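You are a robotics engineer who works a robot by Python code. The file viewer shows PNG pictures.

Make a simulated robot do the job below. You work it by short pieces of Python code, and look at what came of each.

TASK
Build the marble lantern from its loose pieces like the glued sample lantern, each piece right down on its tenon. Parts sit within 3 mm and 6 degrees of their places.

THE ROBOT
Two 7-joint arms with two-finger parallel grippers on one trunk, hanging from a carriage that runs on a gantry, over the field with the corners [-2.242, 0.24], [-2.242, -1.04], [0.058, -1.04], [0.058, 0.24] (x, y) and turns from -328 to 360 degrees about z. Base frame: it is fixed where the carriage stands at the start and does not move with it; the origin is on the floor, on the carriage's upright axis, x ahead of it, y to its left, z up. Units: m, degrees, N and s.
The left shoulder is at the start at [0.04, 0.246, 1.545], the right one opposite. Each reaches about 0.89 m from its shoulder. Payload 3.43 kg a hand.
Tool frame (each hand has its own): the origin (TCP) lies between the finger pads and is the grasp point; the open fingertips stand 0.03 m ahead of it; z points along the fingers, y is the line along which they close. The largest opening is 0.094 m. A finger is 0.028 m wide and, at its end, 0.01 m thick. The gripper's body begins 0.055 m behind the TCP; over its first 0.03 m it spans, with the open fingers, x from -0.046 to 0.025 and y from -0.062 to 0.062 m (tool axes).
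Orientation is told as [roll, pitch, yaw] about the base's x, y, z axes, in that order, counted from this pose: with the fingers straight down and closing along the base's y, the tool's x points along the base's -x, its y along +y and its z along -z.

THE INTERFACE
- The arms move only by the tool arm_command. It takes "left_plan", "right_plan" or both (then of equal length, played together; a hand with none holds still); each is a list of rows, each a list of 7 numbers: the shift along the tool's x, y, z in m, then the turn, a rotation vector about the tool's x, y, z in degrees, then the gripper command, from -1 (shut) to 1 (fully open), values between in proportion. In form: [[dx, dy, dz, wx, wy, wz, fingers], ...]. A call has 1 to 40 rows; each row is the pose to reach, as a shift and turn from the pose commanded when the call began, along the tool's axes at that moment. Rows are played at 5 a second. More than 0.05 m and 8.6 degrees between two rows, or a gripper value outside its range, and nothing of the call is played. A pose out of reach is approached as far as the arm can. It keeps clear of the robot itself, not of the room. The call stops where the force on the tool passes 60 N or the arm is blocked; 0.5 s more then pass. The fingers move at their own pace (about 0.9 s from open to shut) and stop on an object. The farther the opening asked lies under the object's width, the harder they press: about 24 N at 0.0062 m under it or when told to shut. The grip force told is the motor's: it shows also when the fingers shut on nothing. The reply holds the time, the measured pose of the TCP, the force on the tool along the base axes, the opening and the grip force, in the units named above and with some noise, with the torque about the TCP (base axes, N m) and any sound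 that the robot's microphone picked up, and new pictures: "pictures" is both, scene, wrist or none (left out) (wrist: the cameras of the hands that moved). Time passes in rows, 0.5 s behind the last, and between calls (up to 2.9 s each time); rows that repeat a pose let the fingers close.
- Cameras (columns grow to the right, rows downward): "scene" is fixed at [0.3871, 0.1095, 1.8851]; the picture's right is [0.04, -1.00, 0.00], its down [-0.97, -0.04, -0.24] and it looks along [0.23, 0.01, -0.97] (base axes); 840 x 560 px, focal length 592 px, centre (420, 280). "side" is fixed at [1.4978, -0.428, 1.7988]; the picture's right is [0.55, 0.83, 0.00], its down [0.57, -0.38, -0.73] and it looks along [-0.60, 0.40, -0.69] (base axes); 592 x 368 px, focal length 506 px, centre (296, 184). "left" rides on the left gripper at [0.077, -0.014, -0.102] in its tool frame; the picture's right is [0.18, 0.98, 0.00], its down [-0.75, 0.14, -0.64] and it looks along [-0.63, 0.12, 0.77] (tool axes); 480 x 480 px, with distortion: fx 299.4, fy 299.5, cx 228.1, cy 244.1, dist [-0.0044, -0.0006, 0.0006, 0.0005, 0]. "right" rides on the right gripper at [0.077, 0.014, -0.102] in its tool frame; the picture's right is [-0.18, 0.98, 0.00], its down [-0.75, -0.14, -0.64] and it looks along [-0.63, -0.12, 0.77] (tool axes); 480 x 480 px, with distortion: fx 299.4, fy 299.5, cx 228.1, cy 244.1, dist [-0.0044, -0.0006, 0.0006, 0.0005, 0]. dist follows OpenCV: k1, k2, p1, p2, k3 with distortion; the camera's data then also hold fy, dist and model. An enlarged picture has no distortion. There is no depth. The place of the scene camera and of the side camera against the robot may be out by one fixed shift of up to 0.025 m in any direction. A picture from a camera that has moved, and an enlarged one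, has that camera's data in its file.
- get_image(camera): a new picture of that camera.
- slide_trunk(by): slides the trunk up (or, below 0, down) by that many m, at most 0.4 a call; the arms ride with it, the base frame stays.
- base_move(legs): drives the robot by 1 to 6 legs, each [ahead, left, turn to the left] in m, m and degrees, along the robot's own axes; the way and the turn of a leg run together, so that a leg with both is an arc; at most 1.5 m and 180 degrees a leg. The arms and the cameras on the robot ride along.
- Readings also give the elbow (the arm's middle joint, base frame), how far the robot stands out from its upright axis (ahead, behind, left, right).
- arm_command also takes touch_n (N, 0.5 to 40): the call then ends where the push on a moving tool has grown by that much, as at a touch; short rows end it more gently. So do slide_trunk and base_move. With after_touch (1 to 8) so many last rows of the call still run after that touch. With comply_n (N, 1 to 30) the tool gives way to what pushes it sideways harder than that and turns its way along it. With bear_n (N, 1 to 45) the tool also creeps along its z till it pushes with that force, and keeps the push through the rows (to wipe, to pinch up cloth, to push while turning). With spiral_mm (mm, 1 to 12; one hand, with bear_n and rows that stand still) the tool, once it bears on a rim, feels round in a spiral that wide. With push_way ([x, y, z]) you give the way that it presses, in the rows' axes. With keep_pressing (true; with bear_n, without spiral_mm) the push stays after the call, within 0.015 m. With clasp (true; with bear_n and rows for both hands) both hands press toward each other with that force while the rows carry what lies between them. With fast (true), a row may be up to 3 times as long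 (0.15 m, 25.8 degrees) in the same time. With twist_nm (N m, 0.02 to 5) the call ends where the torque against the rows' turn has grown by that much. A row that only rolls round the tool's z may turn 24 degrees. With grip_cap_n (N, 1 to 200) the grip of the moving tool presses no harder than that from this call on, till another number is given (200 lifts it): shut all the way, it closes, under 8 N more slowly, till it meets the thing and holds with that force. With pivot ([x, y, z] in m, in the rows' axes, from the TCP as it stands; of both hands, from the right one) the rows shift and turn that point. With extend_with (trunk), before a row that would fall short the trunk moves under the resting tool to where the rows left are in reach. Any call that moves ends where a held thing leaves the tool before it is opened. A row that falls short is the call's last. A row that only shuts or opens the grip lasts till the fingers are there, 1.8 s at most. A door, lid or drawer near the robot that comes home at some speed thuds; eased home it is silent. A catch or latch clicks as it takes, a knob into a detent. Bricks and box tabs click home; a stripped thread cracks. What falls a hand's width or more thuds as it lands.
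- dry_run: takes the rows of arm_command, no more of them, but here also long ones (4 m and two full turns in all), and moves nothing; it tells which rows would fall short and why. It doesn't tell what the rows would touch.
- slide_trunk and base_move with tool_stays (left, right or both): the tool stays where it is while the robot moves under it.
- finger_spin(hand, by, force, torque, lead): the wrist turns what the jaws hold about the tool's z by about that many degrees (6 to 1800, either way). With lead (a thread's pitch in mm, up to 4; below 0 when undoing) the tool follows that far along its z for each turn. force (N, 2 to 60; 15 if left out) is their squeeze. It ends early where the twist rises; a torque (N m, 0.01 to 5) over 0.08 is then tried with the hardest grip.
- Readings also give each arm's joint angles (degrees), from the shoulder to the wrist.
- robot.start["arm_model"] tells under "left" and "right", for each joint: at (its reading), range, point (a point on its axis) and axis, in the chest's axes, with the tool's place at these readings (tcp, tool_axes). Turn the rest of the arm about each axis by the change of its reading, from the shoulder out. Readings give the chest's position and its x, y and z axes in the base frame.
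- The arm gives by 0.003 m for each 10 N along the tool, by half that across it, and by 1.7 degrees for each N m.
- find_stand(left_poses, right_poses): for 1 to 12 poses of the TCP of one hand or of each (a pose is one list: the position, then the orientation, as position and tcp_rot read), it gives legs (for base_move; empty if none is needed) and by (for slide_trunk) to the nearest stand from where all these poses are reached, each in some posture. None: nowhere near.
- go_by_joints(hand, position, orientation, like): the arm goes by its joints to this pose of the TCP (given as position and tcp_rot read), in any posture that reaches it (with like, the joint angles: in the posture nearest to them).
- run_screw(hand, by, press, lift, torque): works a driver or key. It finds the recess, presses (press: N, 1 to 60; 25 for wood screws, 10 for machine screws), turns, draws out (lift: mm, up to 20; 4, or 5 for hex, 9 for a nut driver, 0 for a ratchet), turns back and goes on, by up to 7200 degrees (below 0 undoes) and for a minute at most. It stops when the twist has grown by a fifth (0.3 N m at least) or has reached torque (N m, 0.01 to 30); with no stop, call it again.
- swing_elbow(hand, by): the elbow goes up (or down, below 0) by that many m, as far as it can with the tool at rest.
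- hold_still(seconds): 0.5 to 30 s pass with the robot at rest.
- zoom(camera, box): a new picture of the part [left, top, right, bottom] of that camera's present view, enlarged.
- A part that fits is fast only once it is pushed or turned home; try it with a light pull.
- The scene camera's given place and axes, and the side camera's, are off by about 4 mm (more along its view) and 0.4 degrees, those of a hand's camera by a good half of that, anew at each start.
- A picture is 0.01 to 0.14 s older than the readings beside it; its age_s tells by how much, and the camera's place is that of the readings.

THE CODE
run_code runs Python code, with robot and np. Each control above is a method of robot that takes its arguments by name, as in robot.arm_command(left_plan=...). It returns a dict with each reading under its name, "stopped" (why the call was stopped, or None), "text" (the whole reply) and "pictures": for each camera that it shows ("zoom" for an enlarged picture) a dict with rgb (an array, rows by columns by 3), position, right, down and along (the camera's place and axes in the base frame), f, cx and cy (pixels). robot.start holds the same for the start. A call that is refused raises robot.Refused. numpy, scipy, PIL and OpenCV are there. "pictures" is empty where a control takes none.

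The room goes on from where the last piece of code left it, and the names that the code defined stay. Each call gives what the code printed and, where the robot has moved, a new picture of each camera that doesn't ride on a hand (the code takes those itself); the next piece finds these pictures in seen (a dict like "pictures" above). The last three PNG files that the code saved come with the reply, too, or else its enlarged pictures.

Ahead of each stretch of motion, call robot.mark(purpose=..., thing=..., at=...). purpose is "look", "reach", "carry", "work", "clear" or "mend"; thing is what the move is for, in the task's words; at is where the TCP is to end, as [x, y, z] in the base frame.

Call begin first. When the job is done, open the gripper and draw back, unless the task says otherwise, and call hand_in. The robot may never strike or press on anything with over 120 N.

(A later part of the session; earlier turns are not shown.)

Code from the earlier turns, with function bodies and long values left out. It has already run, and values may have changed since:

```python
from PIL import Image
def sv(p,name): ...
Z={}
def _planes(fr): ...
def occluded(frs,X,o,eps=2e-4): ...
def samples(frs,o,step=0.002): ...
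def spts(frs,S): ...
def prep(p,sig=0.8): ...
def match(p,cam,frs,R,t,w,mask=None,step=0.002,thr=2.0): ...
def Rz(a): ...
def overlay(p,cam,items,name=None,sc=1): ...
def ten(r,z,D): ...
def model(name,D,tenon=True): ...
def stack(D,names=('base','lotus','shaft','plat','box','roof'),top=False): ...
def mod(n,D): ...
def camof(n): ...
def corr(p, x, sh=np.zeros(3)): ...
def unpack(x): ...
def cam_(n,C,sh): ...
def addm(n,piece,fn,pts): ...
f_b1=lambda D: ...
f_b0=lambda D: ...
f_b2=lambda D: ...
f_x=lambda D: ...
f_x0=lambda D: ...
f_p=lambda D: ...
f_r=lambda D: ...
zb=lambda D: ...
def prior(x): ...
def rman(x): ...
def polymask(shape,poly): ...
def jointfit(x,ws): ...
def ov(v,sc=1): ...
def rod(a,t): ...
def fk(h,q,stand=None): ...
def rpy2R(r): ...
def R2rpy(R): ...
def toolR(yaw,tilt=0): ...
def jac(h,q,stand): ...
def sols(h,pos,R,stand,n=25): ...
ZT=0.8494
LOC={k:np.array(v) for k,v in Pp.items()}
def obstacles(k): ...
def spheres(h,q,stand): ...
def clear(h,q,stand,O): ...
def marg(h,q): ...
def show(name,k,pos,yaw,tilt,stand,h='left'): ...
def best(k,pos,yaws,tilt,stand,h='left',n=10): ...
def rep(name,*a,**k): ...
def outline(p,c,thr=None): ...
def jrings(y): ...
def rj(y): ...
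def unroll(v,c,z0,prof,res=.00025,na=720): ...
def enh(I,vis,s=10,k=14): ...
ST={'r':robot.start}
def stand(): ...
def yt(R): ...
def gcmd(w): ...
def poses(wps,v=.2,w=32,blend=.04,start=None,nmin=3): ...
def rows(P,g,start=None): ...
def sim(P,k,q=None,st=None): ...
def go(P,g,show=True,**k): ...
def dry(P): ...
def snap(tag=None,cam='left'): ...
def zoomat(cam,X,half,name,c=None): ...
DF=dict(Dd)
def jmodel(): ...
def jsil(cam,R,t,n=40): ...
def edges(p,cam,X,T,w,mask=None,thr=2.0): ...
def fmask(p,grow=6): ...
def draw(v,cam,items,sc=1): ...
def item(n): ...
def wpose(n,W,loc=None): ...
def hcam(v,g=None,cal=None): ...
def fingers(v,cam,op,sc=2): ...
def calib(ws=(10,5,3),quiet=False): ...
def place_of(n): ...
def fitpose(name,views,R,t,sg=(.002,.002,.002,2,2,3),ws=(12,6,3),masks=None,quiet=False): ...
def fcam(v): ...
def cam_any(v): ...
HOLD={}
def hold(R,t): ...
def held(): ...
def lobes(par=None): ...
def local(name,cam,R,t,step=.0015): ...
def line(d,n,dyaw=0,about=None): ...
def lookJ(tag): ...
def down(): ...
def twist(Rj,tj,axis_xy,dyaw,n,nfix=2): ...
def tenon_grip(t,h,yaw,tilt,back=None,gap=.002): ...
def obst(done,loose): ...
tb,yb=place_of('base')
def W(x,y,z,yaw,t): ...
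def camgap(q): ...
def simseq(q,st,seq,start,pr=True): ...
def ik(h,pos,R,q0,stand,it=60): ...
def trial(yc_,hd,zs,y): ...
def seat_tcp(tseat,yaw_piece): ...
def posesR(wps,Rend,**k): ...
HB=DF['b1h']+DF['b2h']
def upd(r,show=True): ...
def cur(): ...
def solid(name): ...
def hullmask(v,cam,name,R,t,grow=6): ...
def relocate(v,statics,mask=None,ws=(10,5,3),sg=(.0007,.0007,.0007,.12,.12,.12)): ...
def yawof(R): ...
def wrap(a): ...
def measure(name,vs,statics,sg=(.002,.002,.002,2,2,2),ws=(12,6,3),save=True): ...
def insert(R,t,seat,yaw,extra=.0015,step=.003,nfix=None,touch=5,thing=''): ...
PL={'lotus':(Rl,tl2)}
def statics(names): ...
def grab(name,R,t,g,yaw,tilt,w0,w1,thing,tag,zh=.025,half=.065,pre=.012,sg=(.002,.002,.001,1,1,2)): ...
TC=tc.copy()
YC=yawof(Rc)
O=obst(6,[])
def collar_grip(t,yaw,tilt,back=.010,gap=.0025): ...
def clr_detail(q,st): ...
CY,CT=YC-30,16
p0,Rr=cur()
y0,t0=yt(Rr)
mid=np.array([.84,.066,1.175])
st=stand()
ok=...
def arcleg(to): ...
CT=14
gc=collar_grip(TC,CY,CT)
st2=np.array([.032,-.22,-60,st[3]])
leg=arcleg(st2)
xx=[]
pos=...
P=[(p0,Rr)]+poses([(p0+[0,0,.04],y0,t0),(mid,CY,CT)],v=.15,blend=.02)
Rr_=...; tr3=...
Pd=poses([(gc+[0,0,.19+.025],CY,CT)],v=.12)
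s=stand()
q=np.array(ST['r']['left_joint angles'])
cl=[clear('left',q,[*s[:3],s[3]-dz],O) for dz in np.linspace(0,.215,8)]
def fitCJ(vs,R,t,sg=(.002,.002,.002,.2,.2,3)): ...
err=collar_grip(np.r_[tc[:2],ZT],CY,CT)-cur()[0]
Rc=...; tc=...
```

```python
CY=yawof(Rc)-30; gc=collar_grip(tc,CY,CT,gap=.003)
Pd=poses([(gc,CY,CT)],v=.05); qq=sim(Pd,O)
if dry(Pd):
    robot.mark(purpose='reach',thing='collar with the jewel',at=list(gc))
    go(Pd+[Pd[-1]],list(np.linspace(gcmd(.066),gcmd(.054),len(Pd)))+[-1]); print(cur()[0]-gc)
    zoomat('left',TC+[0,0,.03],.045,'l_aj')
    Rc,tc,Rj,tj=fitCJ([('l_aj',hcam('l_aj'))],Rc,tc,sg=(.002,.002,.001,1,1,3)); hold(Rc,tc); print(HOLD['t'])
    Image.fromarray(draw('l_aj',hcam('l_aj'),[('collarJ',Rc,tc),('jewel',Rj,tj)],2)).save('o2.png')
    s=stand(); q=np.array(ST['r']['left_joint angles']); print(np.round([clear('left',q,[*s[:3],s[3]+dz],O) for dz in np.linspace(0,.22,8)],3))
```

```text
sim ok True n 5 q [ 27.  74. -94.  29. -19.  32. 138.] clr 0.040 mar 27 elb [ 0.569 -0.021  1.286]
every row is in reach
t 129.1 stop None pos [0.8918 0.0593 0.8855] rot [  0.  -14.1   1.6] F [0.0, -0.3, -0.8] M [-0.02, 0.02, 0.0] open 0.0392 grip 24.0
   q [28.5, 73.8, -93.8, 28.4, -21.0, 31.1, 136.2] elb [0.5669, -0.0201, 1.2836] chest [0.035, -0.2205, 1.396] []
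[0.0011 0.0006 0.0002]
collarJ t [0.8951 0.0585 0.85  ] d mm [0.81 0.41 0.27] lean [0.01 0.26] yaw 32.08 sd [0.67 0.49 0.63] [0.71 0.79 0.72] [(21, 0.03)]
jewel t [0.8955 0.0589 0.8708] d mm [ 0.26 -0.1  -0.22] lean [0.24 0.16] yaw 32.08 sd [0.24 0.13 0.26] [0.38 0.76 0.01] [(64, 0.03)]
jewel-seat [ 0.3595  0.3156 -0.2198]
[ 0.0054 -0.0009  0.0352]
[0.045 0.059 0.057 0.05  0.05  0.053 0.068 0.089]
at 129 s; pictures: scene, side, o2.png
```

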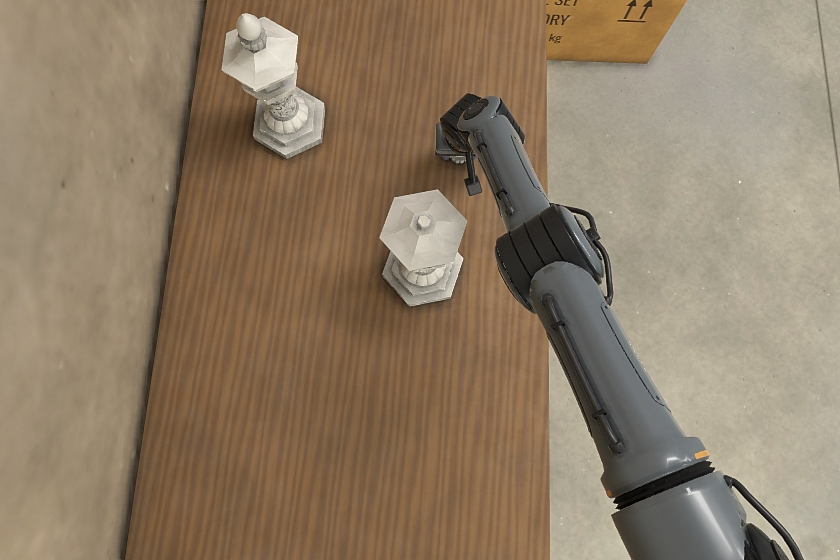

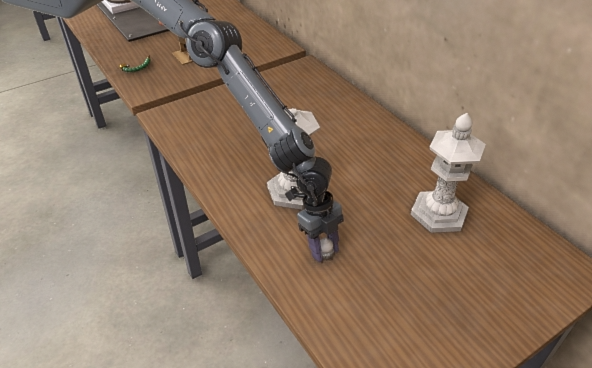

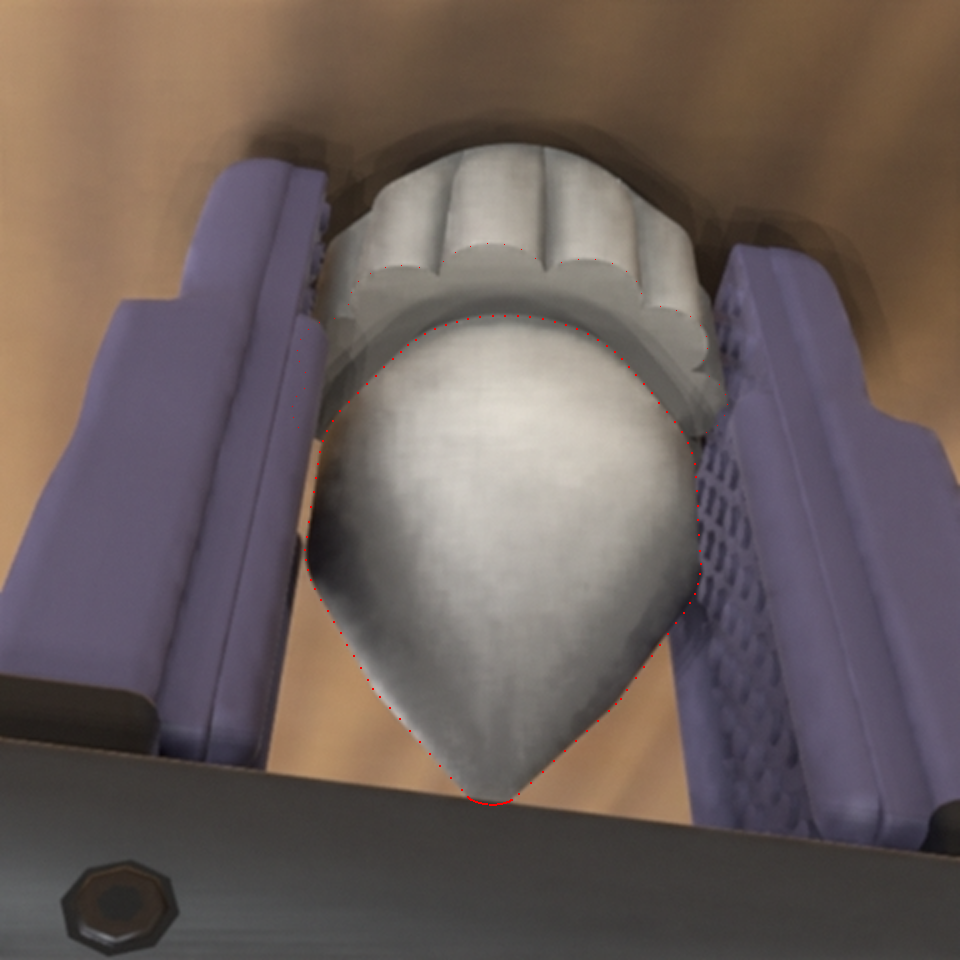

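```python
_local1=local; _solid1=solid
JOFF=Rz(-YC)@np.array([.0003,.0003,.0211])
def local(name,cam,R,t,step=.0015):
    if isinstance(name,str) and name=='CJ':
        X,T=_local1('collarJ',cam,R,t,step); X2,T2=jsil(cam,R,t+R@JOFF); return np.r_[X,X,X2+JOFF],np.r_[T,T,T2]
    return _local1(name,cam,R,t,step)
def solid(name): return _solid1('collarJ' if isinstance(name,str) and name=='CJ' else name)
STK=np.array([.6673,.1186]); STAT=statics(['base','lotus','shaft','plat','box','roof'])
tro=PL['roof'][1]; seat=np.r_[tro[:2]*.8+tb[:2]*.2,tro[2]+DF['rh']]
robot.mark(purpose='carry',thing='collar with the jewel onto the roof',at=list(seat_tcp(seat,yb)[0]))
upd(robot.slide_trunk(by=.20))
zoomat('left',held()[1]+[0,0,.03],.045,'l_ak'); zoomat('side',held()[1]+[0,0,.03],.05,'s_ak')
Rc,tc=fitpose('CJ',[('l_ak',hcam('l_ak'))],*held(),sg=(.001,.001,.001,1,1,1.5)); hold(Rc,tc); print(HOLD['t'])
ps,Rs=seat_tcp(seat,yb); ys,tt=yt(Rs); print(ps,ys,tt); p0=cur()[0]
P=posesR([(ps+[.13,-.035,.042],ys-6,tt),(ps+[0,0,.04],ys,tt),(ps+[0,0,.022],ys,tt)],Rs,v=.13,blend=.025); q=sim(P,O)
print([(round(float(np.hypot(*((p+R@HOLD['t'])[:2]-tb[:2]))),3),round(float((p+R@HOLD['t'])[2]),3)) for p,R in P])
if dry(P+[(ps,Rs),(ps+[0,0,.07],Rs)]) and ST['r']['left_opening']>.037:
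    go(P,-1)
    zoomat('left',tb+[0,0,.275],.085,'l_al'); zoomat('side',tb+[0,0,.26],.085,'s_al')
    Rc,tc=measure('CJ',['l_al','s_al'],[('roof',*PL['roof'])],sg=(.0015,.0015,.0015,.7,.7,1)); print('to seat mm',(seat-tc)*1000,'yaw',wrap(yb-yawof(Rc)))
```

```text
t 131.9 stop None pos [0.8915 0.0592 1.0827] rot [  0.1 -14.    1.6] F [0.2, 0.0, -1.1] M [-0.02, 0.02, 0.01] open 0.0392 grip 23.8
   q [29.6, 74.8, -95.6, 30.0, -20.3, 30.8, 137.3] elb [0.5695, -0.0145, 1.4849] chest [0.0344, -0.2188, 1.5899] []
CJ t [0.8948 0.0587 1.0469] d mm [ 0.01  0.2  -0.37] lean [ 0.58 -0.03] yaw 31.95 sd [0.4  0.32 0.25] [0.44 0.7  0.65] [(73, 0.04)]
[ 0.0055 -0.0007  0.0355]
[0.6635 0.1187 1.1404] 13.601832351716375 14.547306112850821
sim ok True n 14 q [  28.  116. -111.  102.   -2.   -2.  153.] clr 0.071 mar 19 elb [0.509 0.084 1.691]
[(0.23, 1.052), (0.219, 1.063), (0.202, 1.08), (0.185, 1.097), (0.168, 1.113), (0.151, 1.13), (0.13, 1.141), (0.106, 1.145), (0.083, 1.146), (0.059, 1.145), (0.035, 1.145), (0.011, 1.141), (0.0, 1.132), (0.0, 1.127)]
every row is in reach
t 135.2 stop None pos [0.6636 0.1186 1.1659] rot [  0.2 -14.7  13.5] F [1.1, -0.4, -1.4] M [0.01, -0.02, -0.01] open 0.0392 grip 23.7
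   q [29.7, 116.2, -110.4, 102.8, -4.6, -3.0, 152.4] elb [0.5022, 0.0912, 1.6928] chest [0.0344, -0.2187, 1.5899] []
l_al cam corr [ 0.3  -0.88 -0.57] [0.12 0.   0.01] [(254, 0.03)]
s_al cam corr [ 0.03 -0.07  0.04] [-0.   -0.    0.01] [(371, 0.06)]
CJ t [0.6663 0.1186 1.1298] d mm [-1.14 -0.34 -0.33] lean [-0.51 -0.28] yaw 43.67 sd [0.26 0.19 0.05] [0.28 0.37 0.37] [(82, 0.11), (41, 0.08)]
to seat mm [  0.9273   0.3065 -25.1751] yaw 0.2568533948031302
at 135 s; pictures: scene, side, o1.png, o2.png
```

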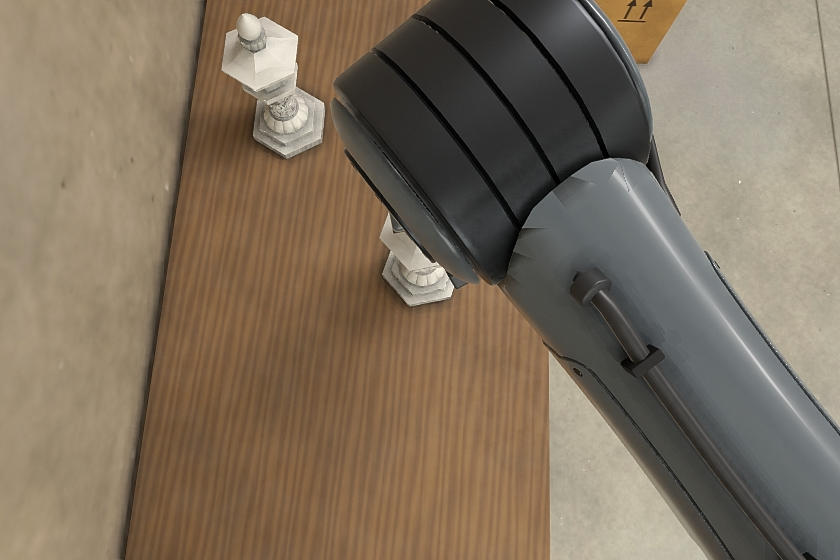

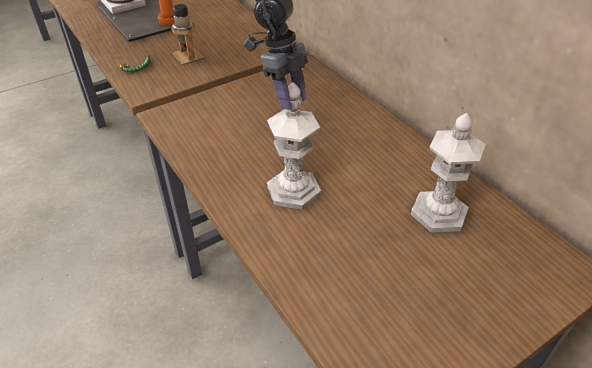

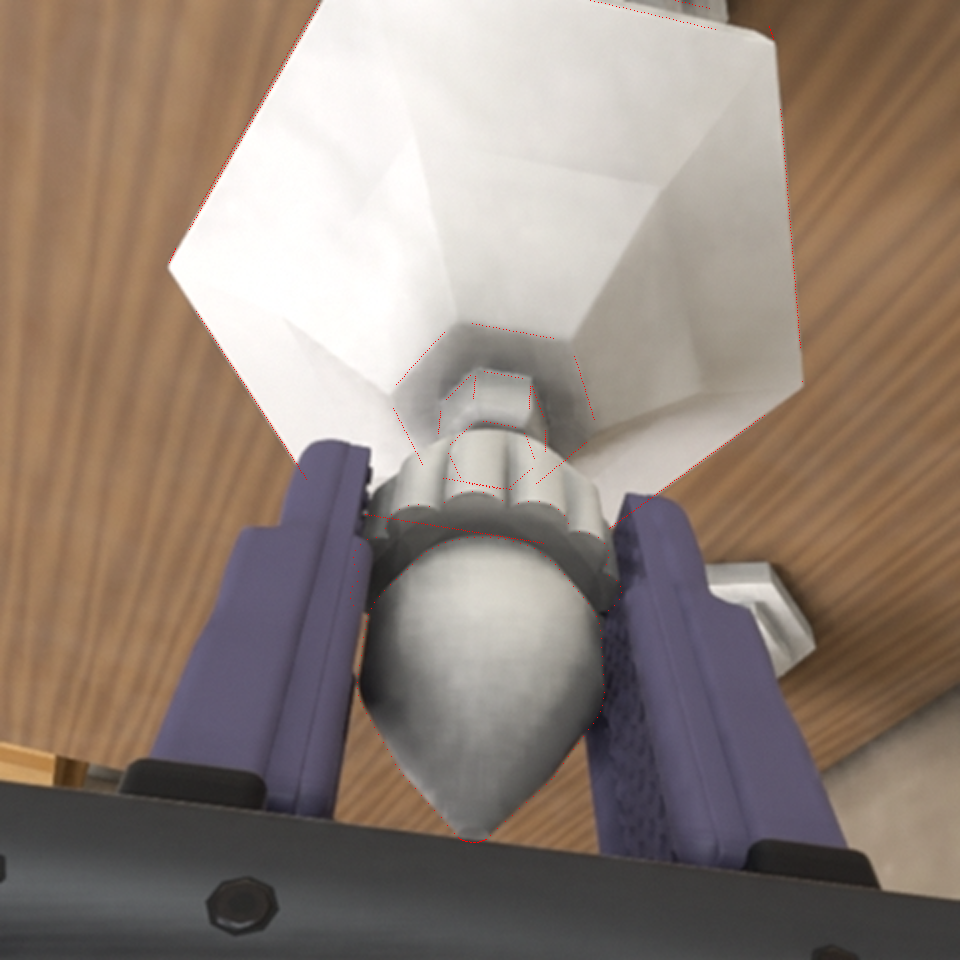

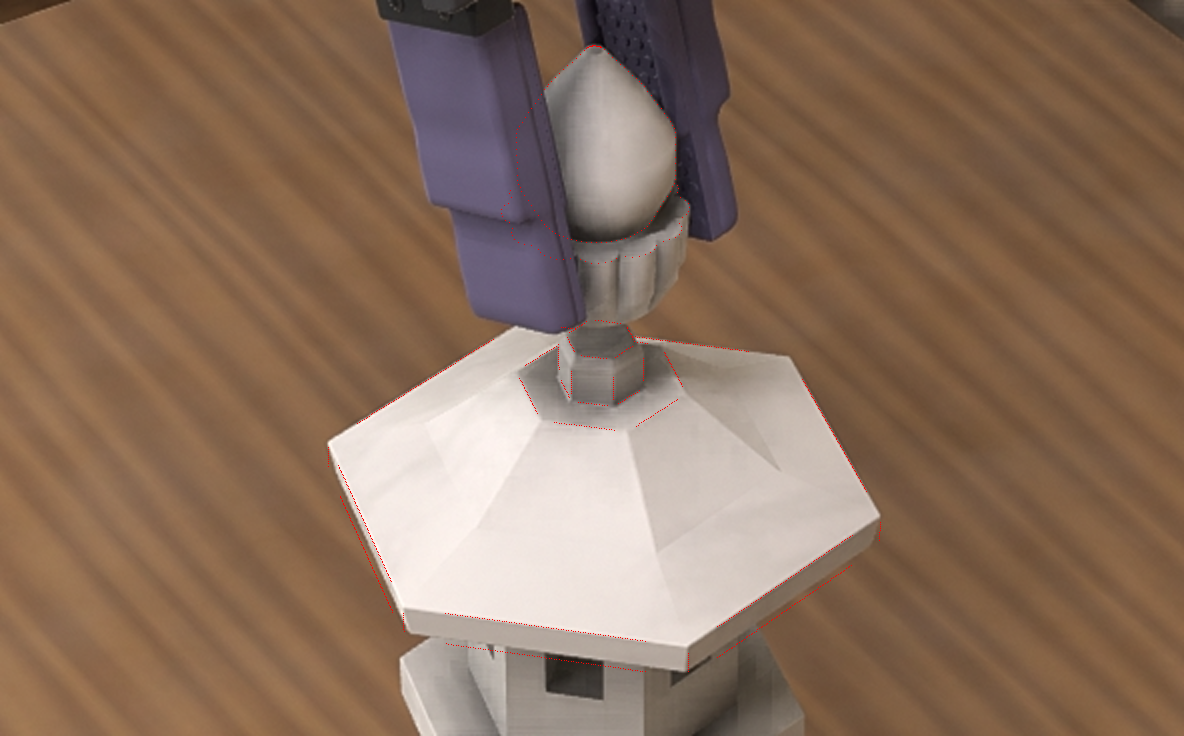

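```python
hold(Rc,tc)
insert(Rc,tc,seat,yb,touch=4,extra=.0025,thing='collar with the jewel onto the roof')
zoomat('left',tb+[0,0,.265],.085,'l_am'); zoomat('side',tb+[0,0,.255],.085,'s_am')
Rc,tc=measure('CJ',['l_am','s_am'],[('roof',*PL['roof'])],sg=(.0015,.0015,.0015,1.5,1.5,1.5)); print('to seat mm',(seat-tc)*1000,'yaw',wrap(yb-yawof(Rc)))
```

```text
t 137.8 stop stopped in row 10 (left hand): the force on the tool changed by as much as was asked; the commanded pose now lies on the row's line, as far along as the tool got pos [0.6639 0.1198 1.1395] rot [  0.3 -14.1  13.5] F [-0.2, -0.9, -1.0] M [-0.02, 0.0, 0.03] open 0.0392 grip 24.3
   q [30.3, 111.9, -112.9, 99.2, -2.9, -3.1, 153.4] elb [0.5171, 0.0879, 1.6721] chest [0.0344, -0.2188, 1.5899] []
l_am cam corr [-0.43  0.48 -0.36] [-0.01 -0.07 -0.02] [(245, 0.04)]
s_am cam corr [ 0.07 -0.14  0.17] [-0.   -0.01  0.02] [(262, 0.05)]
CJ t [0.6675 0.1197 1.1045] d mm [1.42 0.01 1.12] lean [ 0.28 -0.49] yaw 43.74 sd [0.29 0.21 0.05] [0.3  0.42 0.44] [(68, 0.09), (40, 0.04)]
to seat mm [-0.3224 -0.8658  0.067 ] yaw 0.18962075472514073
at 138 s; pictures: scene, side, o1.png, o2.png
```

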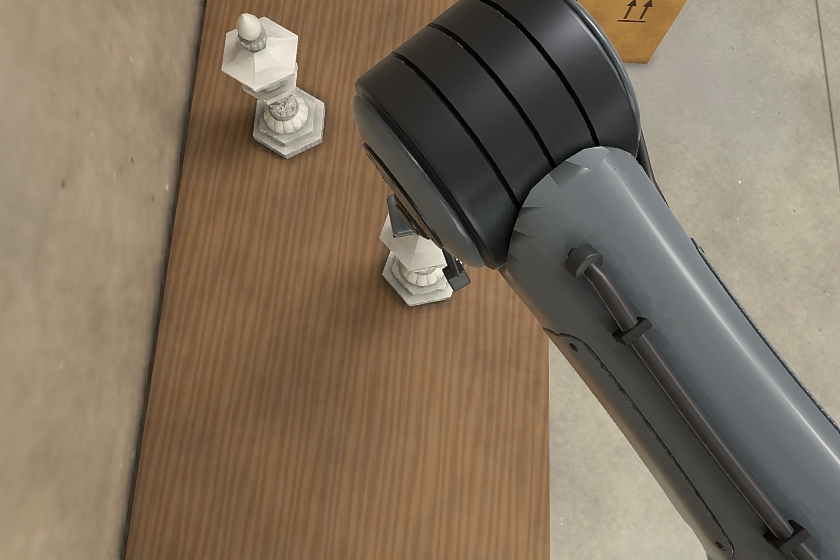

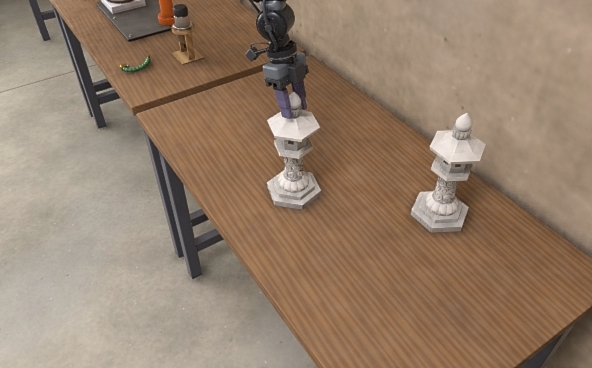

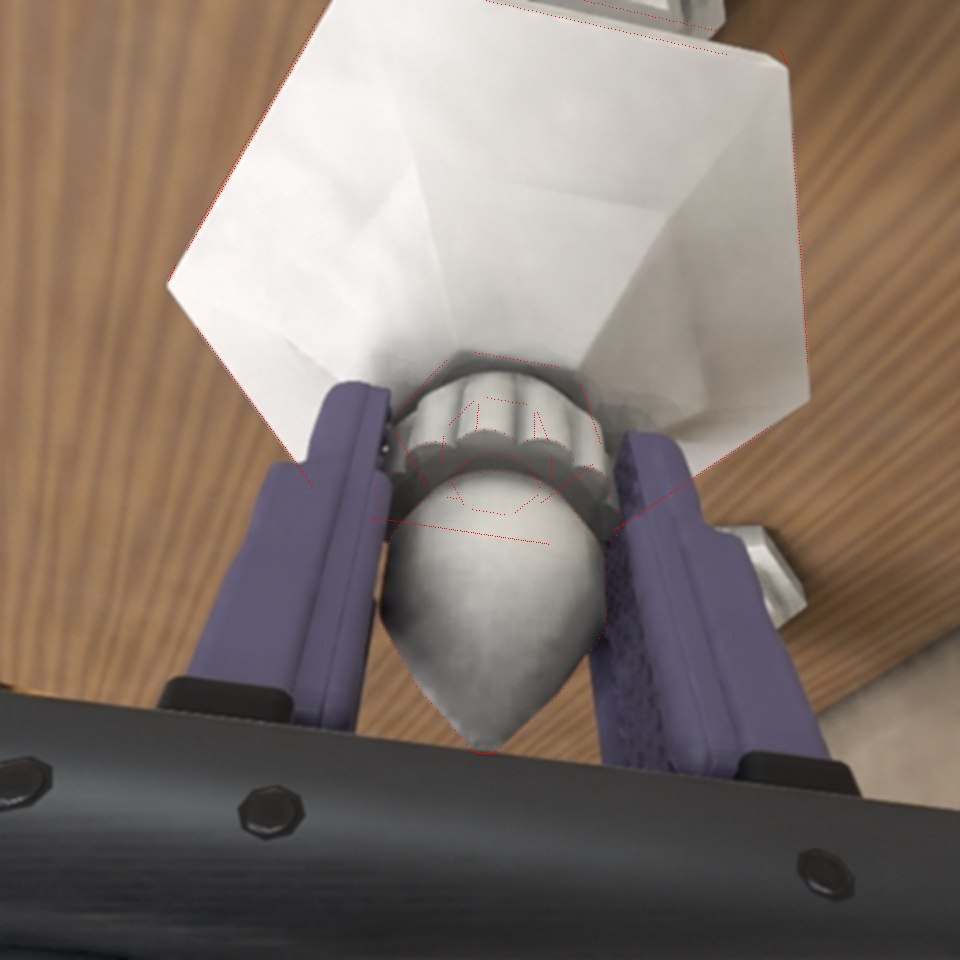

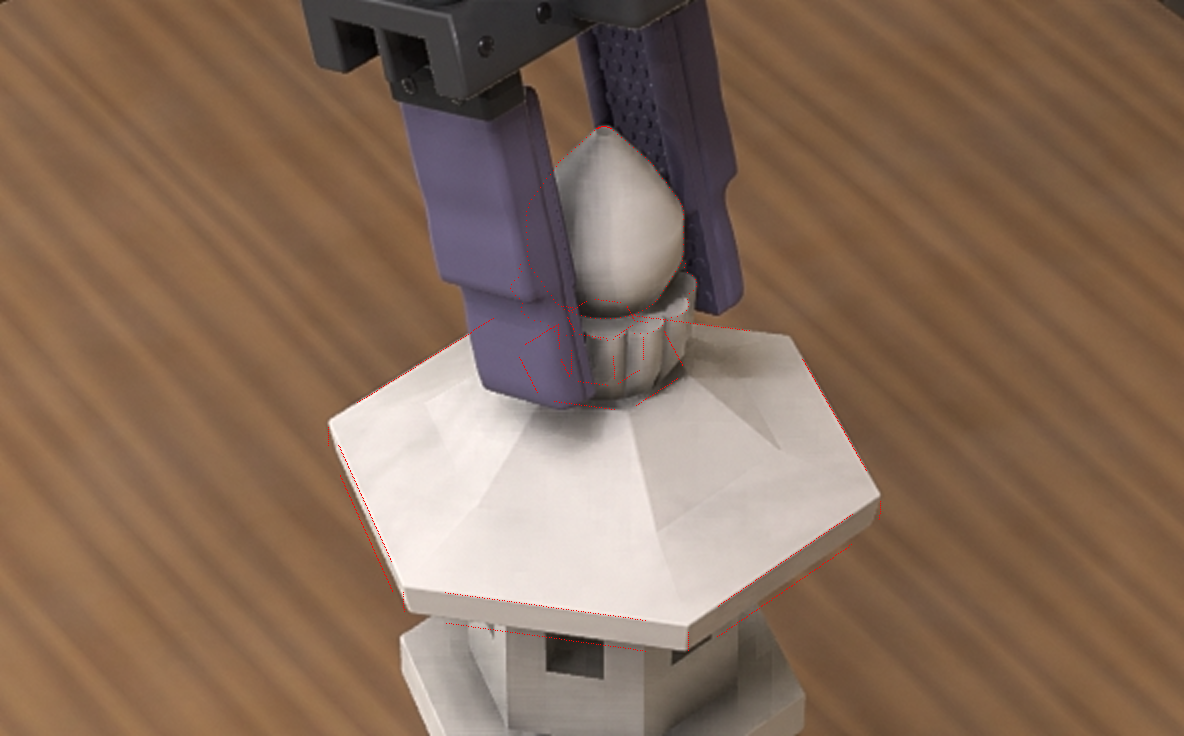

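```python
p0,Rr=cur(); y0,t0=yt(Rr); end=np.array([.62,-.17,1.17])
P=[(p0,Rr)]*3+poses([(p0+Rz(y0)@[-.085,0,.025],y0,t0),(end,-15,t0)],v=.14,blend=.025)
O=np.r_[obst(6,[]),[[*tb[:2],.021,1.104,1.167]]]
q=np.array(ST['r']['left_joint angles']); s=stand(); rows_=[]
for p,R in P:
    q,ok=ik('left',p,R,q,s); e=fk('left',q,s)[2][3]
    F=np.array([p+R@[x,y,z] for x in(-.014,.014) for y in(-.04,.04) for z in(.03,-.02)])
    rows_.append((round(float(np.linalg.norm(e-[.393,.114,1.901])),2),round(float(np.hypot(*(F[:,:2]-tb[:2]).T).min()),3),round(float(F[:,2].min()),3),round(float(clear('left',q,s,O)),3)))
print(rows_,q.round(0))
if dry(P):
    robot.mark(purpose='clear',thing='finished lantern',at=list(end))
    go(P,[gcmd(.08)]*8+[1]*(len(P)-8))
    zoomat('side',tb+[0,0,.15],.16,'s_fin'); sv(Z['s_fin'],'o1.png')
    zoomat('side',np.r_[LOC['sample'][:2],ZT+.15],.16,'s_fin2'); sv(Z['s_fin2'],'o2.png')
```

```text
[(0.26, 0.039, 1.107, 0.023), (0.26, 0.039, 1.107, 0.023), (0.26, 0.039, 1.107, 0.023), (0.26, 0.038, 1.109, 0.026), (0.25, 0.039, 1.114, 0.035), (0.23, 0.051, 1.122, 0.051), (0.22, 0.068, 1.129, 0.066), (0.22, 0.068, 1.132, 0.075), (0.22, 0.07, 1.133, 0.076), (0.23, 0.079, 1.133, 0.079), (0.23, 0.095, 1.134, 0.087), (0.24, 0.115, 1.134, 0.098), (0.25, 0.137, 1.135, 0.112), (0.26, 0.16, 1.136, 0.128), (0.27, 0.184, 1.136, 0.146), (0.29, 0.208, 1.137, 0.166), (0.3, 0.232, 1.137, 0.183), (0.31, 0.246, 1.137, 0.194), (0.32, 0.251, 1.137, 0.198)] [ 34. 103. -79. 122. -38. -24. 148.]
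every row is in reach
t 142.5 stop None pos [ 0.6216 -0.1688  1.1725] rot [ -0.1 -14.2 -14.7] F [0.5, 0.6, 0.1] M [0.0, 0.01, 0.02] open 0.094 grip 0.1
   q [33.1, 102.2, -78.0, 121.7, -38.3, -24.3, 148.1] elb [0.5513, 0.0553, 1.6268] chest [0.0344, -0.2187, 1.5899] []
at 142 s; pictures: scene, side, o1.png, o2.png
```

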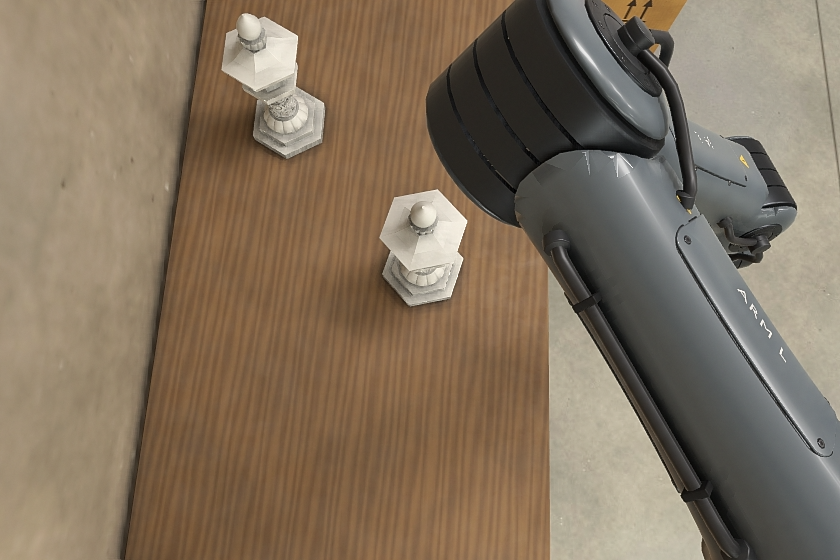

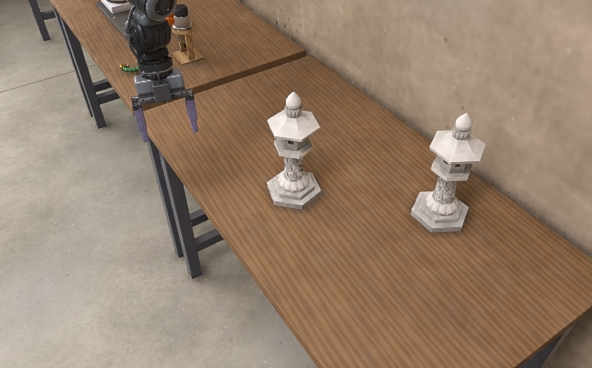

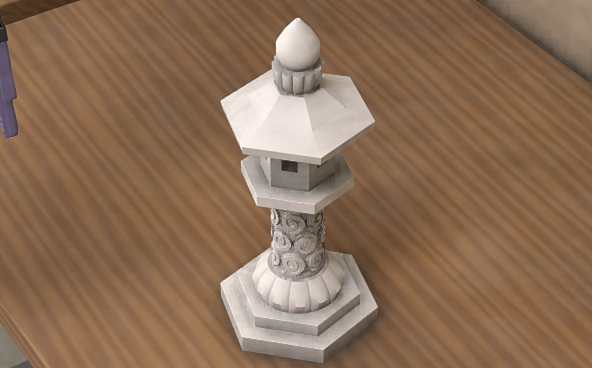

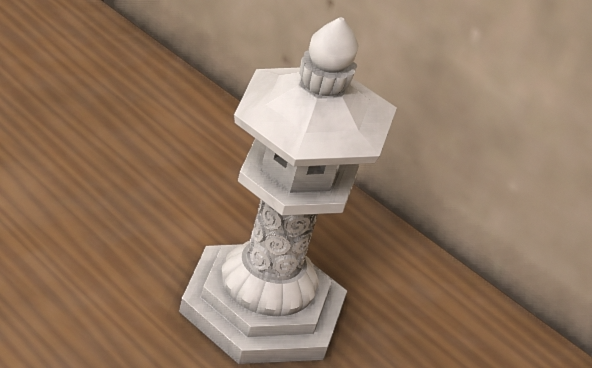

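```python
HH=dict(base=HB,lotus=DF['lh'],shaft=DF['sh'],plat=DF['ph'],box=DF['xh'],roof=DF['rh'],collarJ=.021,jewel=.041)
def survey(tag,t0,y0):
    vs=[]
    for k,z in enumerate((.05,.16,.265)):
        zoomat('side',t0+[0,0,z],.08,'s_%s%d'%(tag,k)); vs.append('s_%s%d'%(tag,k))
    zoomat('scene',t0+[0,0,.06],.09,'c_%s0'%tag); zoomat('scene',t0+[0,0,.25],.085,'c_%s1'%tag); vs+=['c_%s0'%tag,'c_%s1'%tag]
    vs=[(v,fcam(v)) for v in vs]; z=0; nom={}
    for n,h in HH.items(): nom[n]=t0+[0,0,z]; z+=h
    names=list(HH); res={}
    for i,n in enumerate(names):
        masks={}
        for v,c in vs:
            m=np.ones(Z[v]['rgb'].shape[:2],bool)
            for u in names[i+1:]: m&=hullmask(v,c,u,Rz(y0),nom[u],4)
            masks[v]=m
        nm=n if n in('jewel','collarJ') else model(n,DF,False)[0]
        if n=='shaft': continue
        res[n]=fitpose(nm,vs,Rz(y0),nom[n],sg=(.002,.002,.002,.5,.5,.01 if n in('jewel','lotus') else 3),ws=(10,6,3),masks=masks,quiet=True)
    for n,(R,t) in res.items(): print(tag,n,'off base axis mm',((t-res['base'][1])[:2]*1000).round(1),'height mm %.1f'%((t-res['base'][1])[2]*1000),'turn %.1f'%wrap(yawof(R)-yawof(res['base'][0])),'lean',np.degrees(R[:2,2]).round(1))
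    print('base at',res['base'][1],yawof(res['base'][0]),'start',t0,y0)
    return res
A=survey('new',tb,yb); B=survey('smp',*place_of('sample'))
Image.fromarray(np.vstack([Z['s_new2']['rgb'],Z['s_new1']['rgb'],Z['s_new0']['rgb']])).save('o1.png')
```

```text
new base off base axis mm [0. 0.] height mm 0.0 turn 0.0 lean [ 0.  -0.1]
new lotus off base axis mm [-0.1  0.1] height mm 31.6 turn -0.0 lean [-0.1  0. ]
new plat off base axis mm [-0.4 -0.7] height mm 140.2 turn -0.3 lean [0.5 0.8]
new box off base axis mm [-0. -0.] height mm 167.0 turn -0.1 lean [-0.  -0.1]
new roof off base axis mm [-0.2  0.2] height mm 219.4 turn -0.2 lean [ 0.1 -0.1]
new collarJ off base axis mm [0.2 0.7] height mm 255.3 turn -0.4 lean [-0.   0.1]
new jewel off base axis mm [0.4 1. ] height mm 276.3 turn -0.0 lean [-0.2  0.1]
base at [0.6674 0.1187 0.8493] 43.9766009180129 start [0.6674 0.1186 0.8493] 43.92943537706084
smp base off base axis mm [0. 0.] height mm 0.0 turn 0.0 lean [ 0.  -0.1]
smp lotus off base axis mm [0.1 0. ] height mm 31.5 turn -0.1 lean [-0.   0.1]
smp plat off base axis mm [-0.3  0.3] height mm 140.4 turn -0.0 lean [ 0.5 -0.3]
smp box off base axis mm [-0.3  0.1] height mm 167.2 turn 0.1 lean [0.6 0.2]
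smp roof off base axis mm [-0.1  0. ] height mm 219.4 turn -0.1 lean [ 0.1 -0.1]
smp collarJ off base axis mm [-0.1  0.2] height mm 255.3 turn -0.1 lean [0.1 0.1]
smp jewel off base axis mm [-0.1  0.2] height mm 276.3 turn -0.1 lean [0.  0.2]
base at [0.9479 0.3892 0.8493] 0.1804395007337203 start [0.9479 0.3892 0.8493] 0.1042968213664276
at 142 s; pictures: o1.png
```

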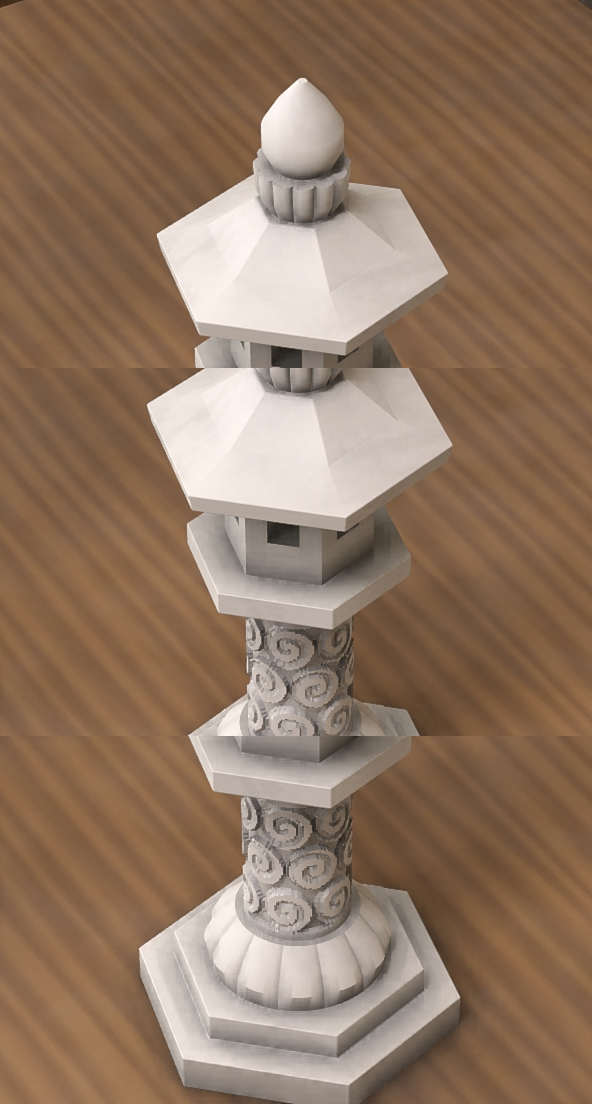

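Request:
hand_in()

```text
Handed in.
```

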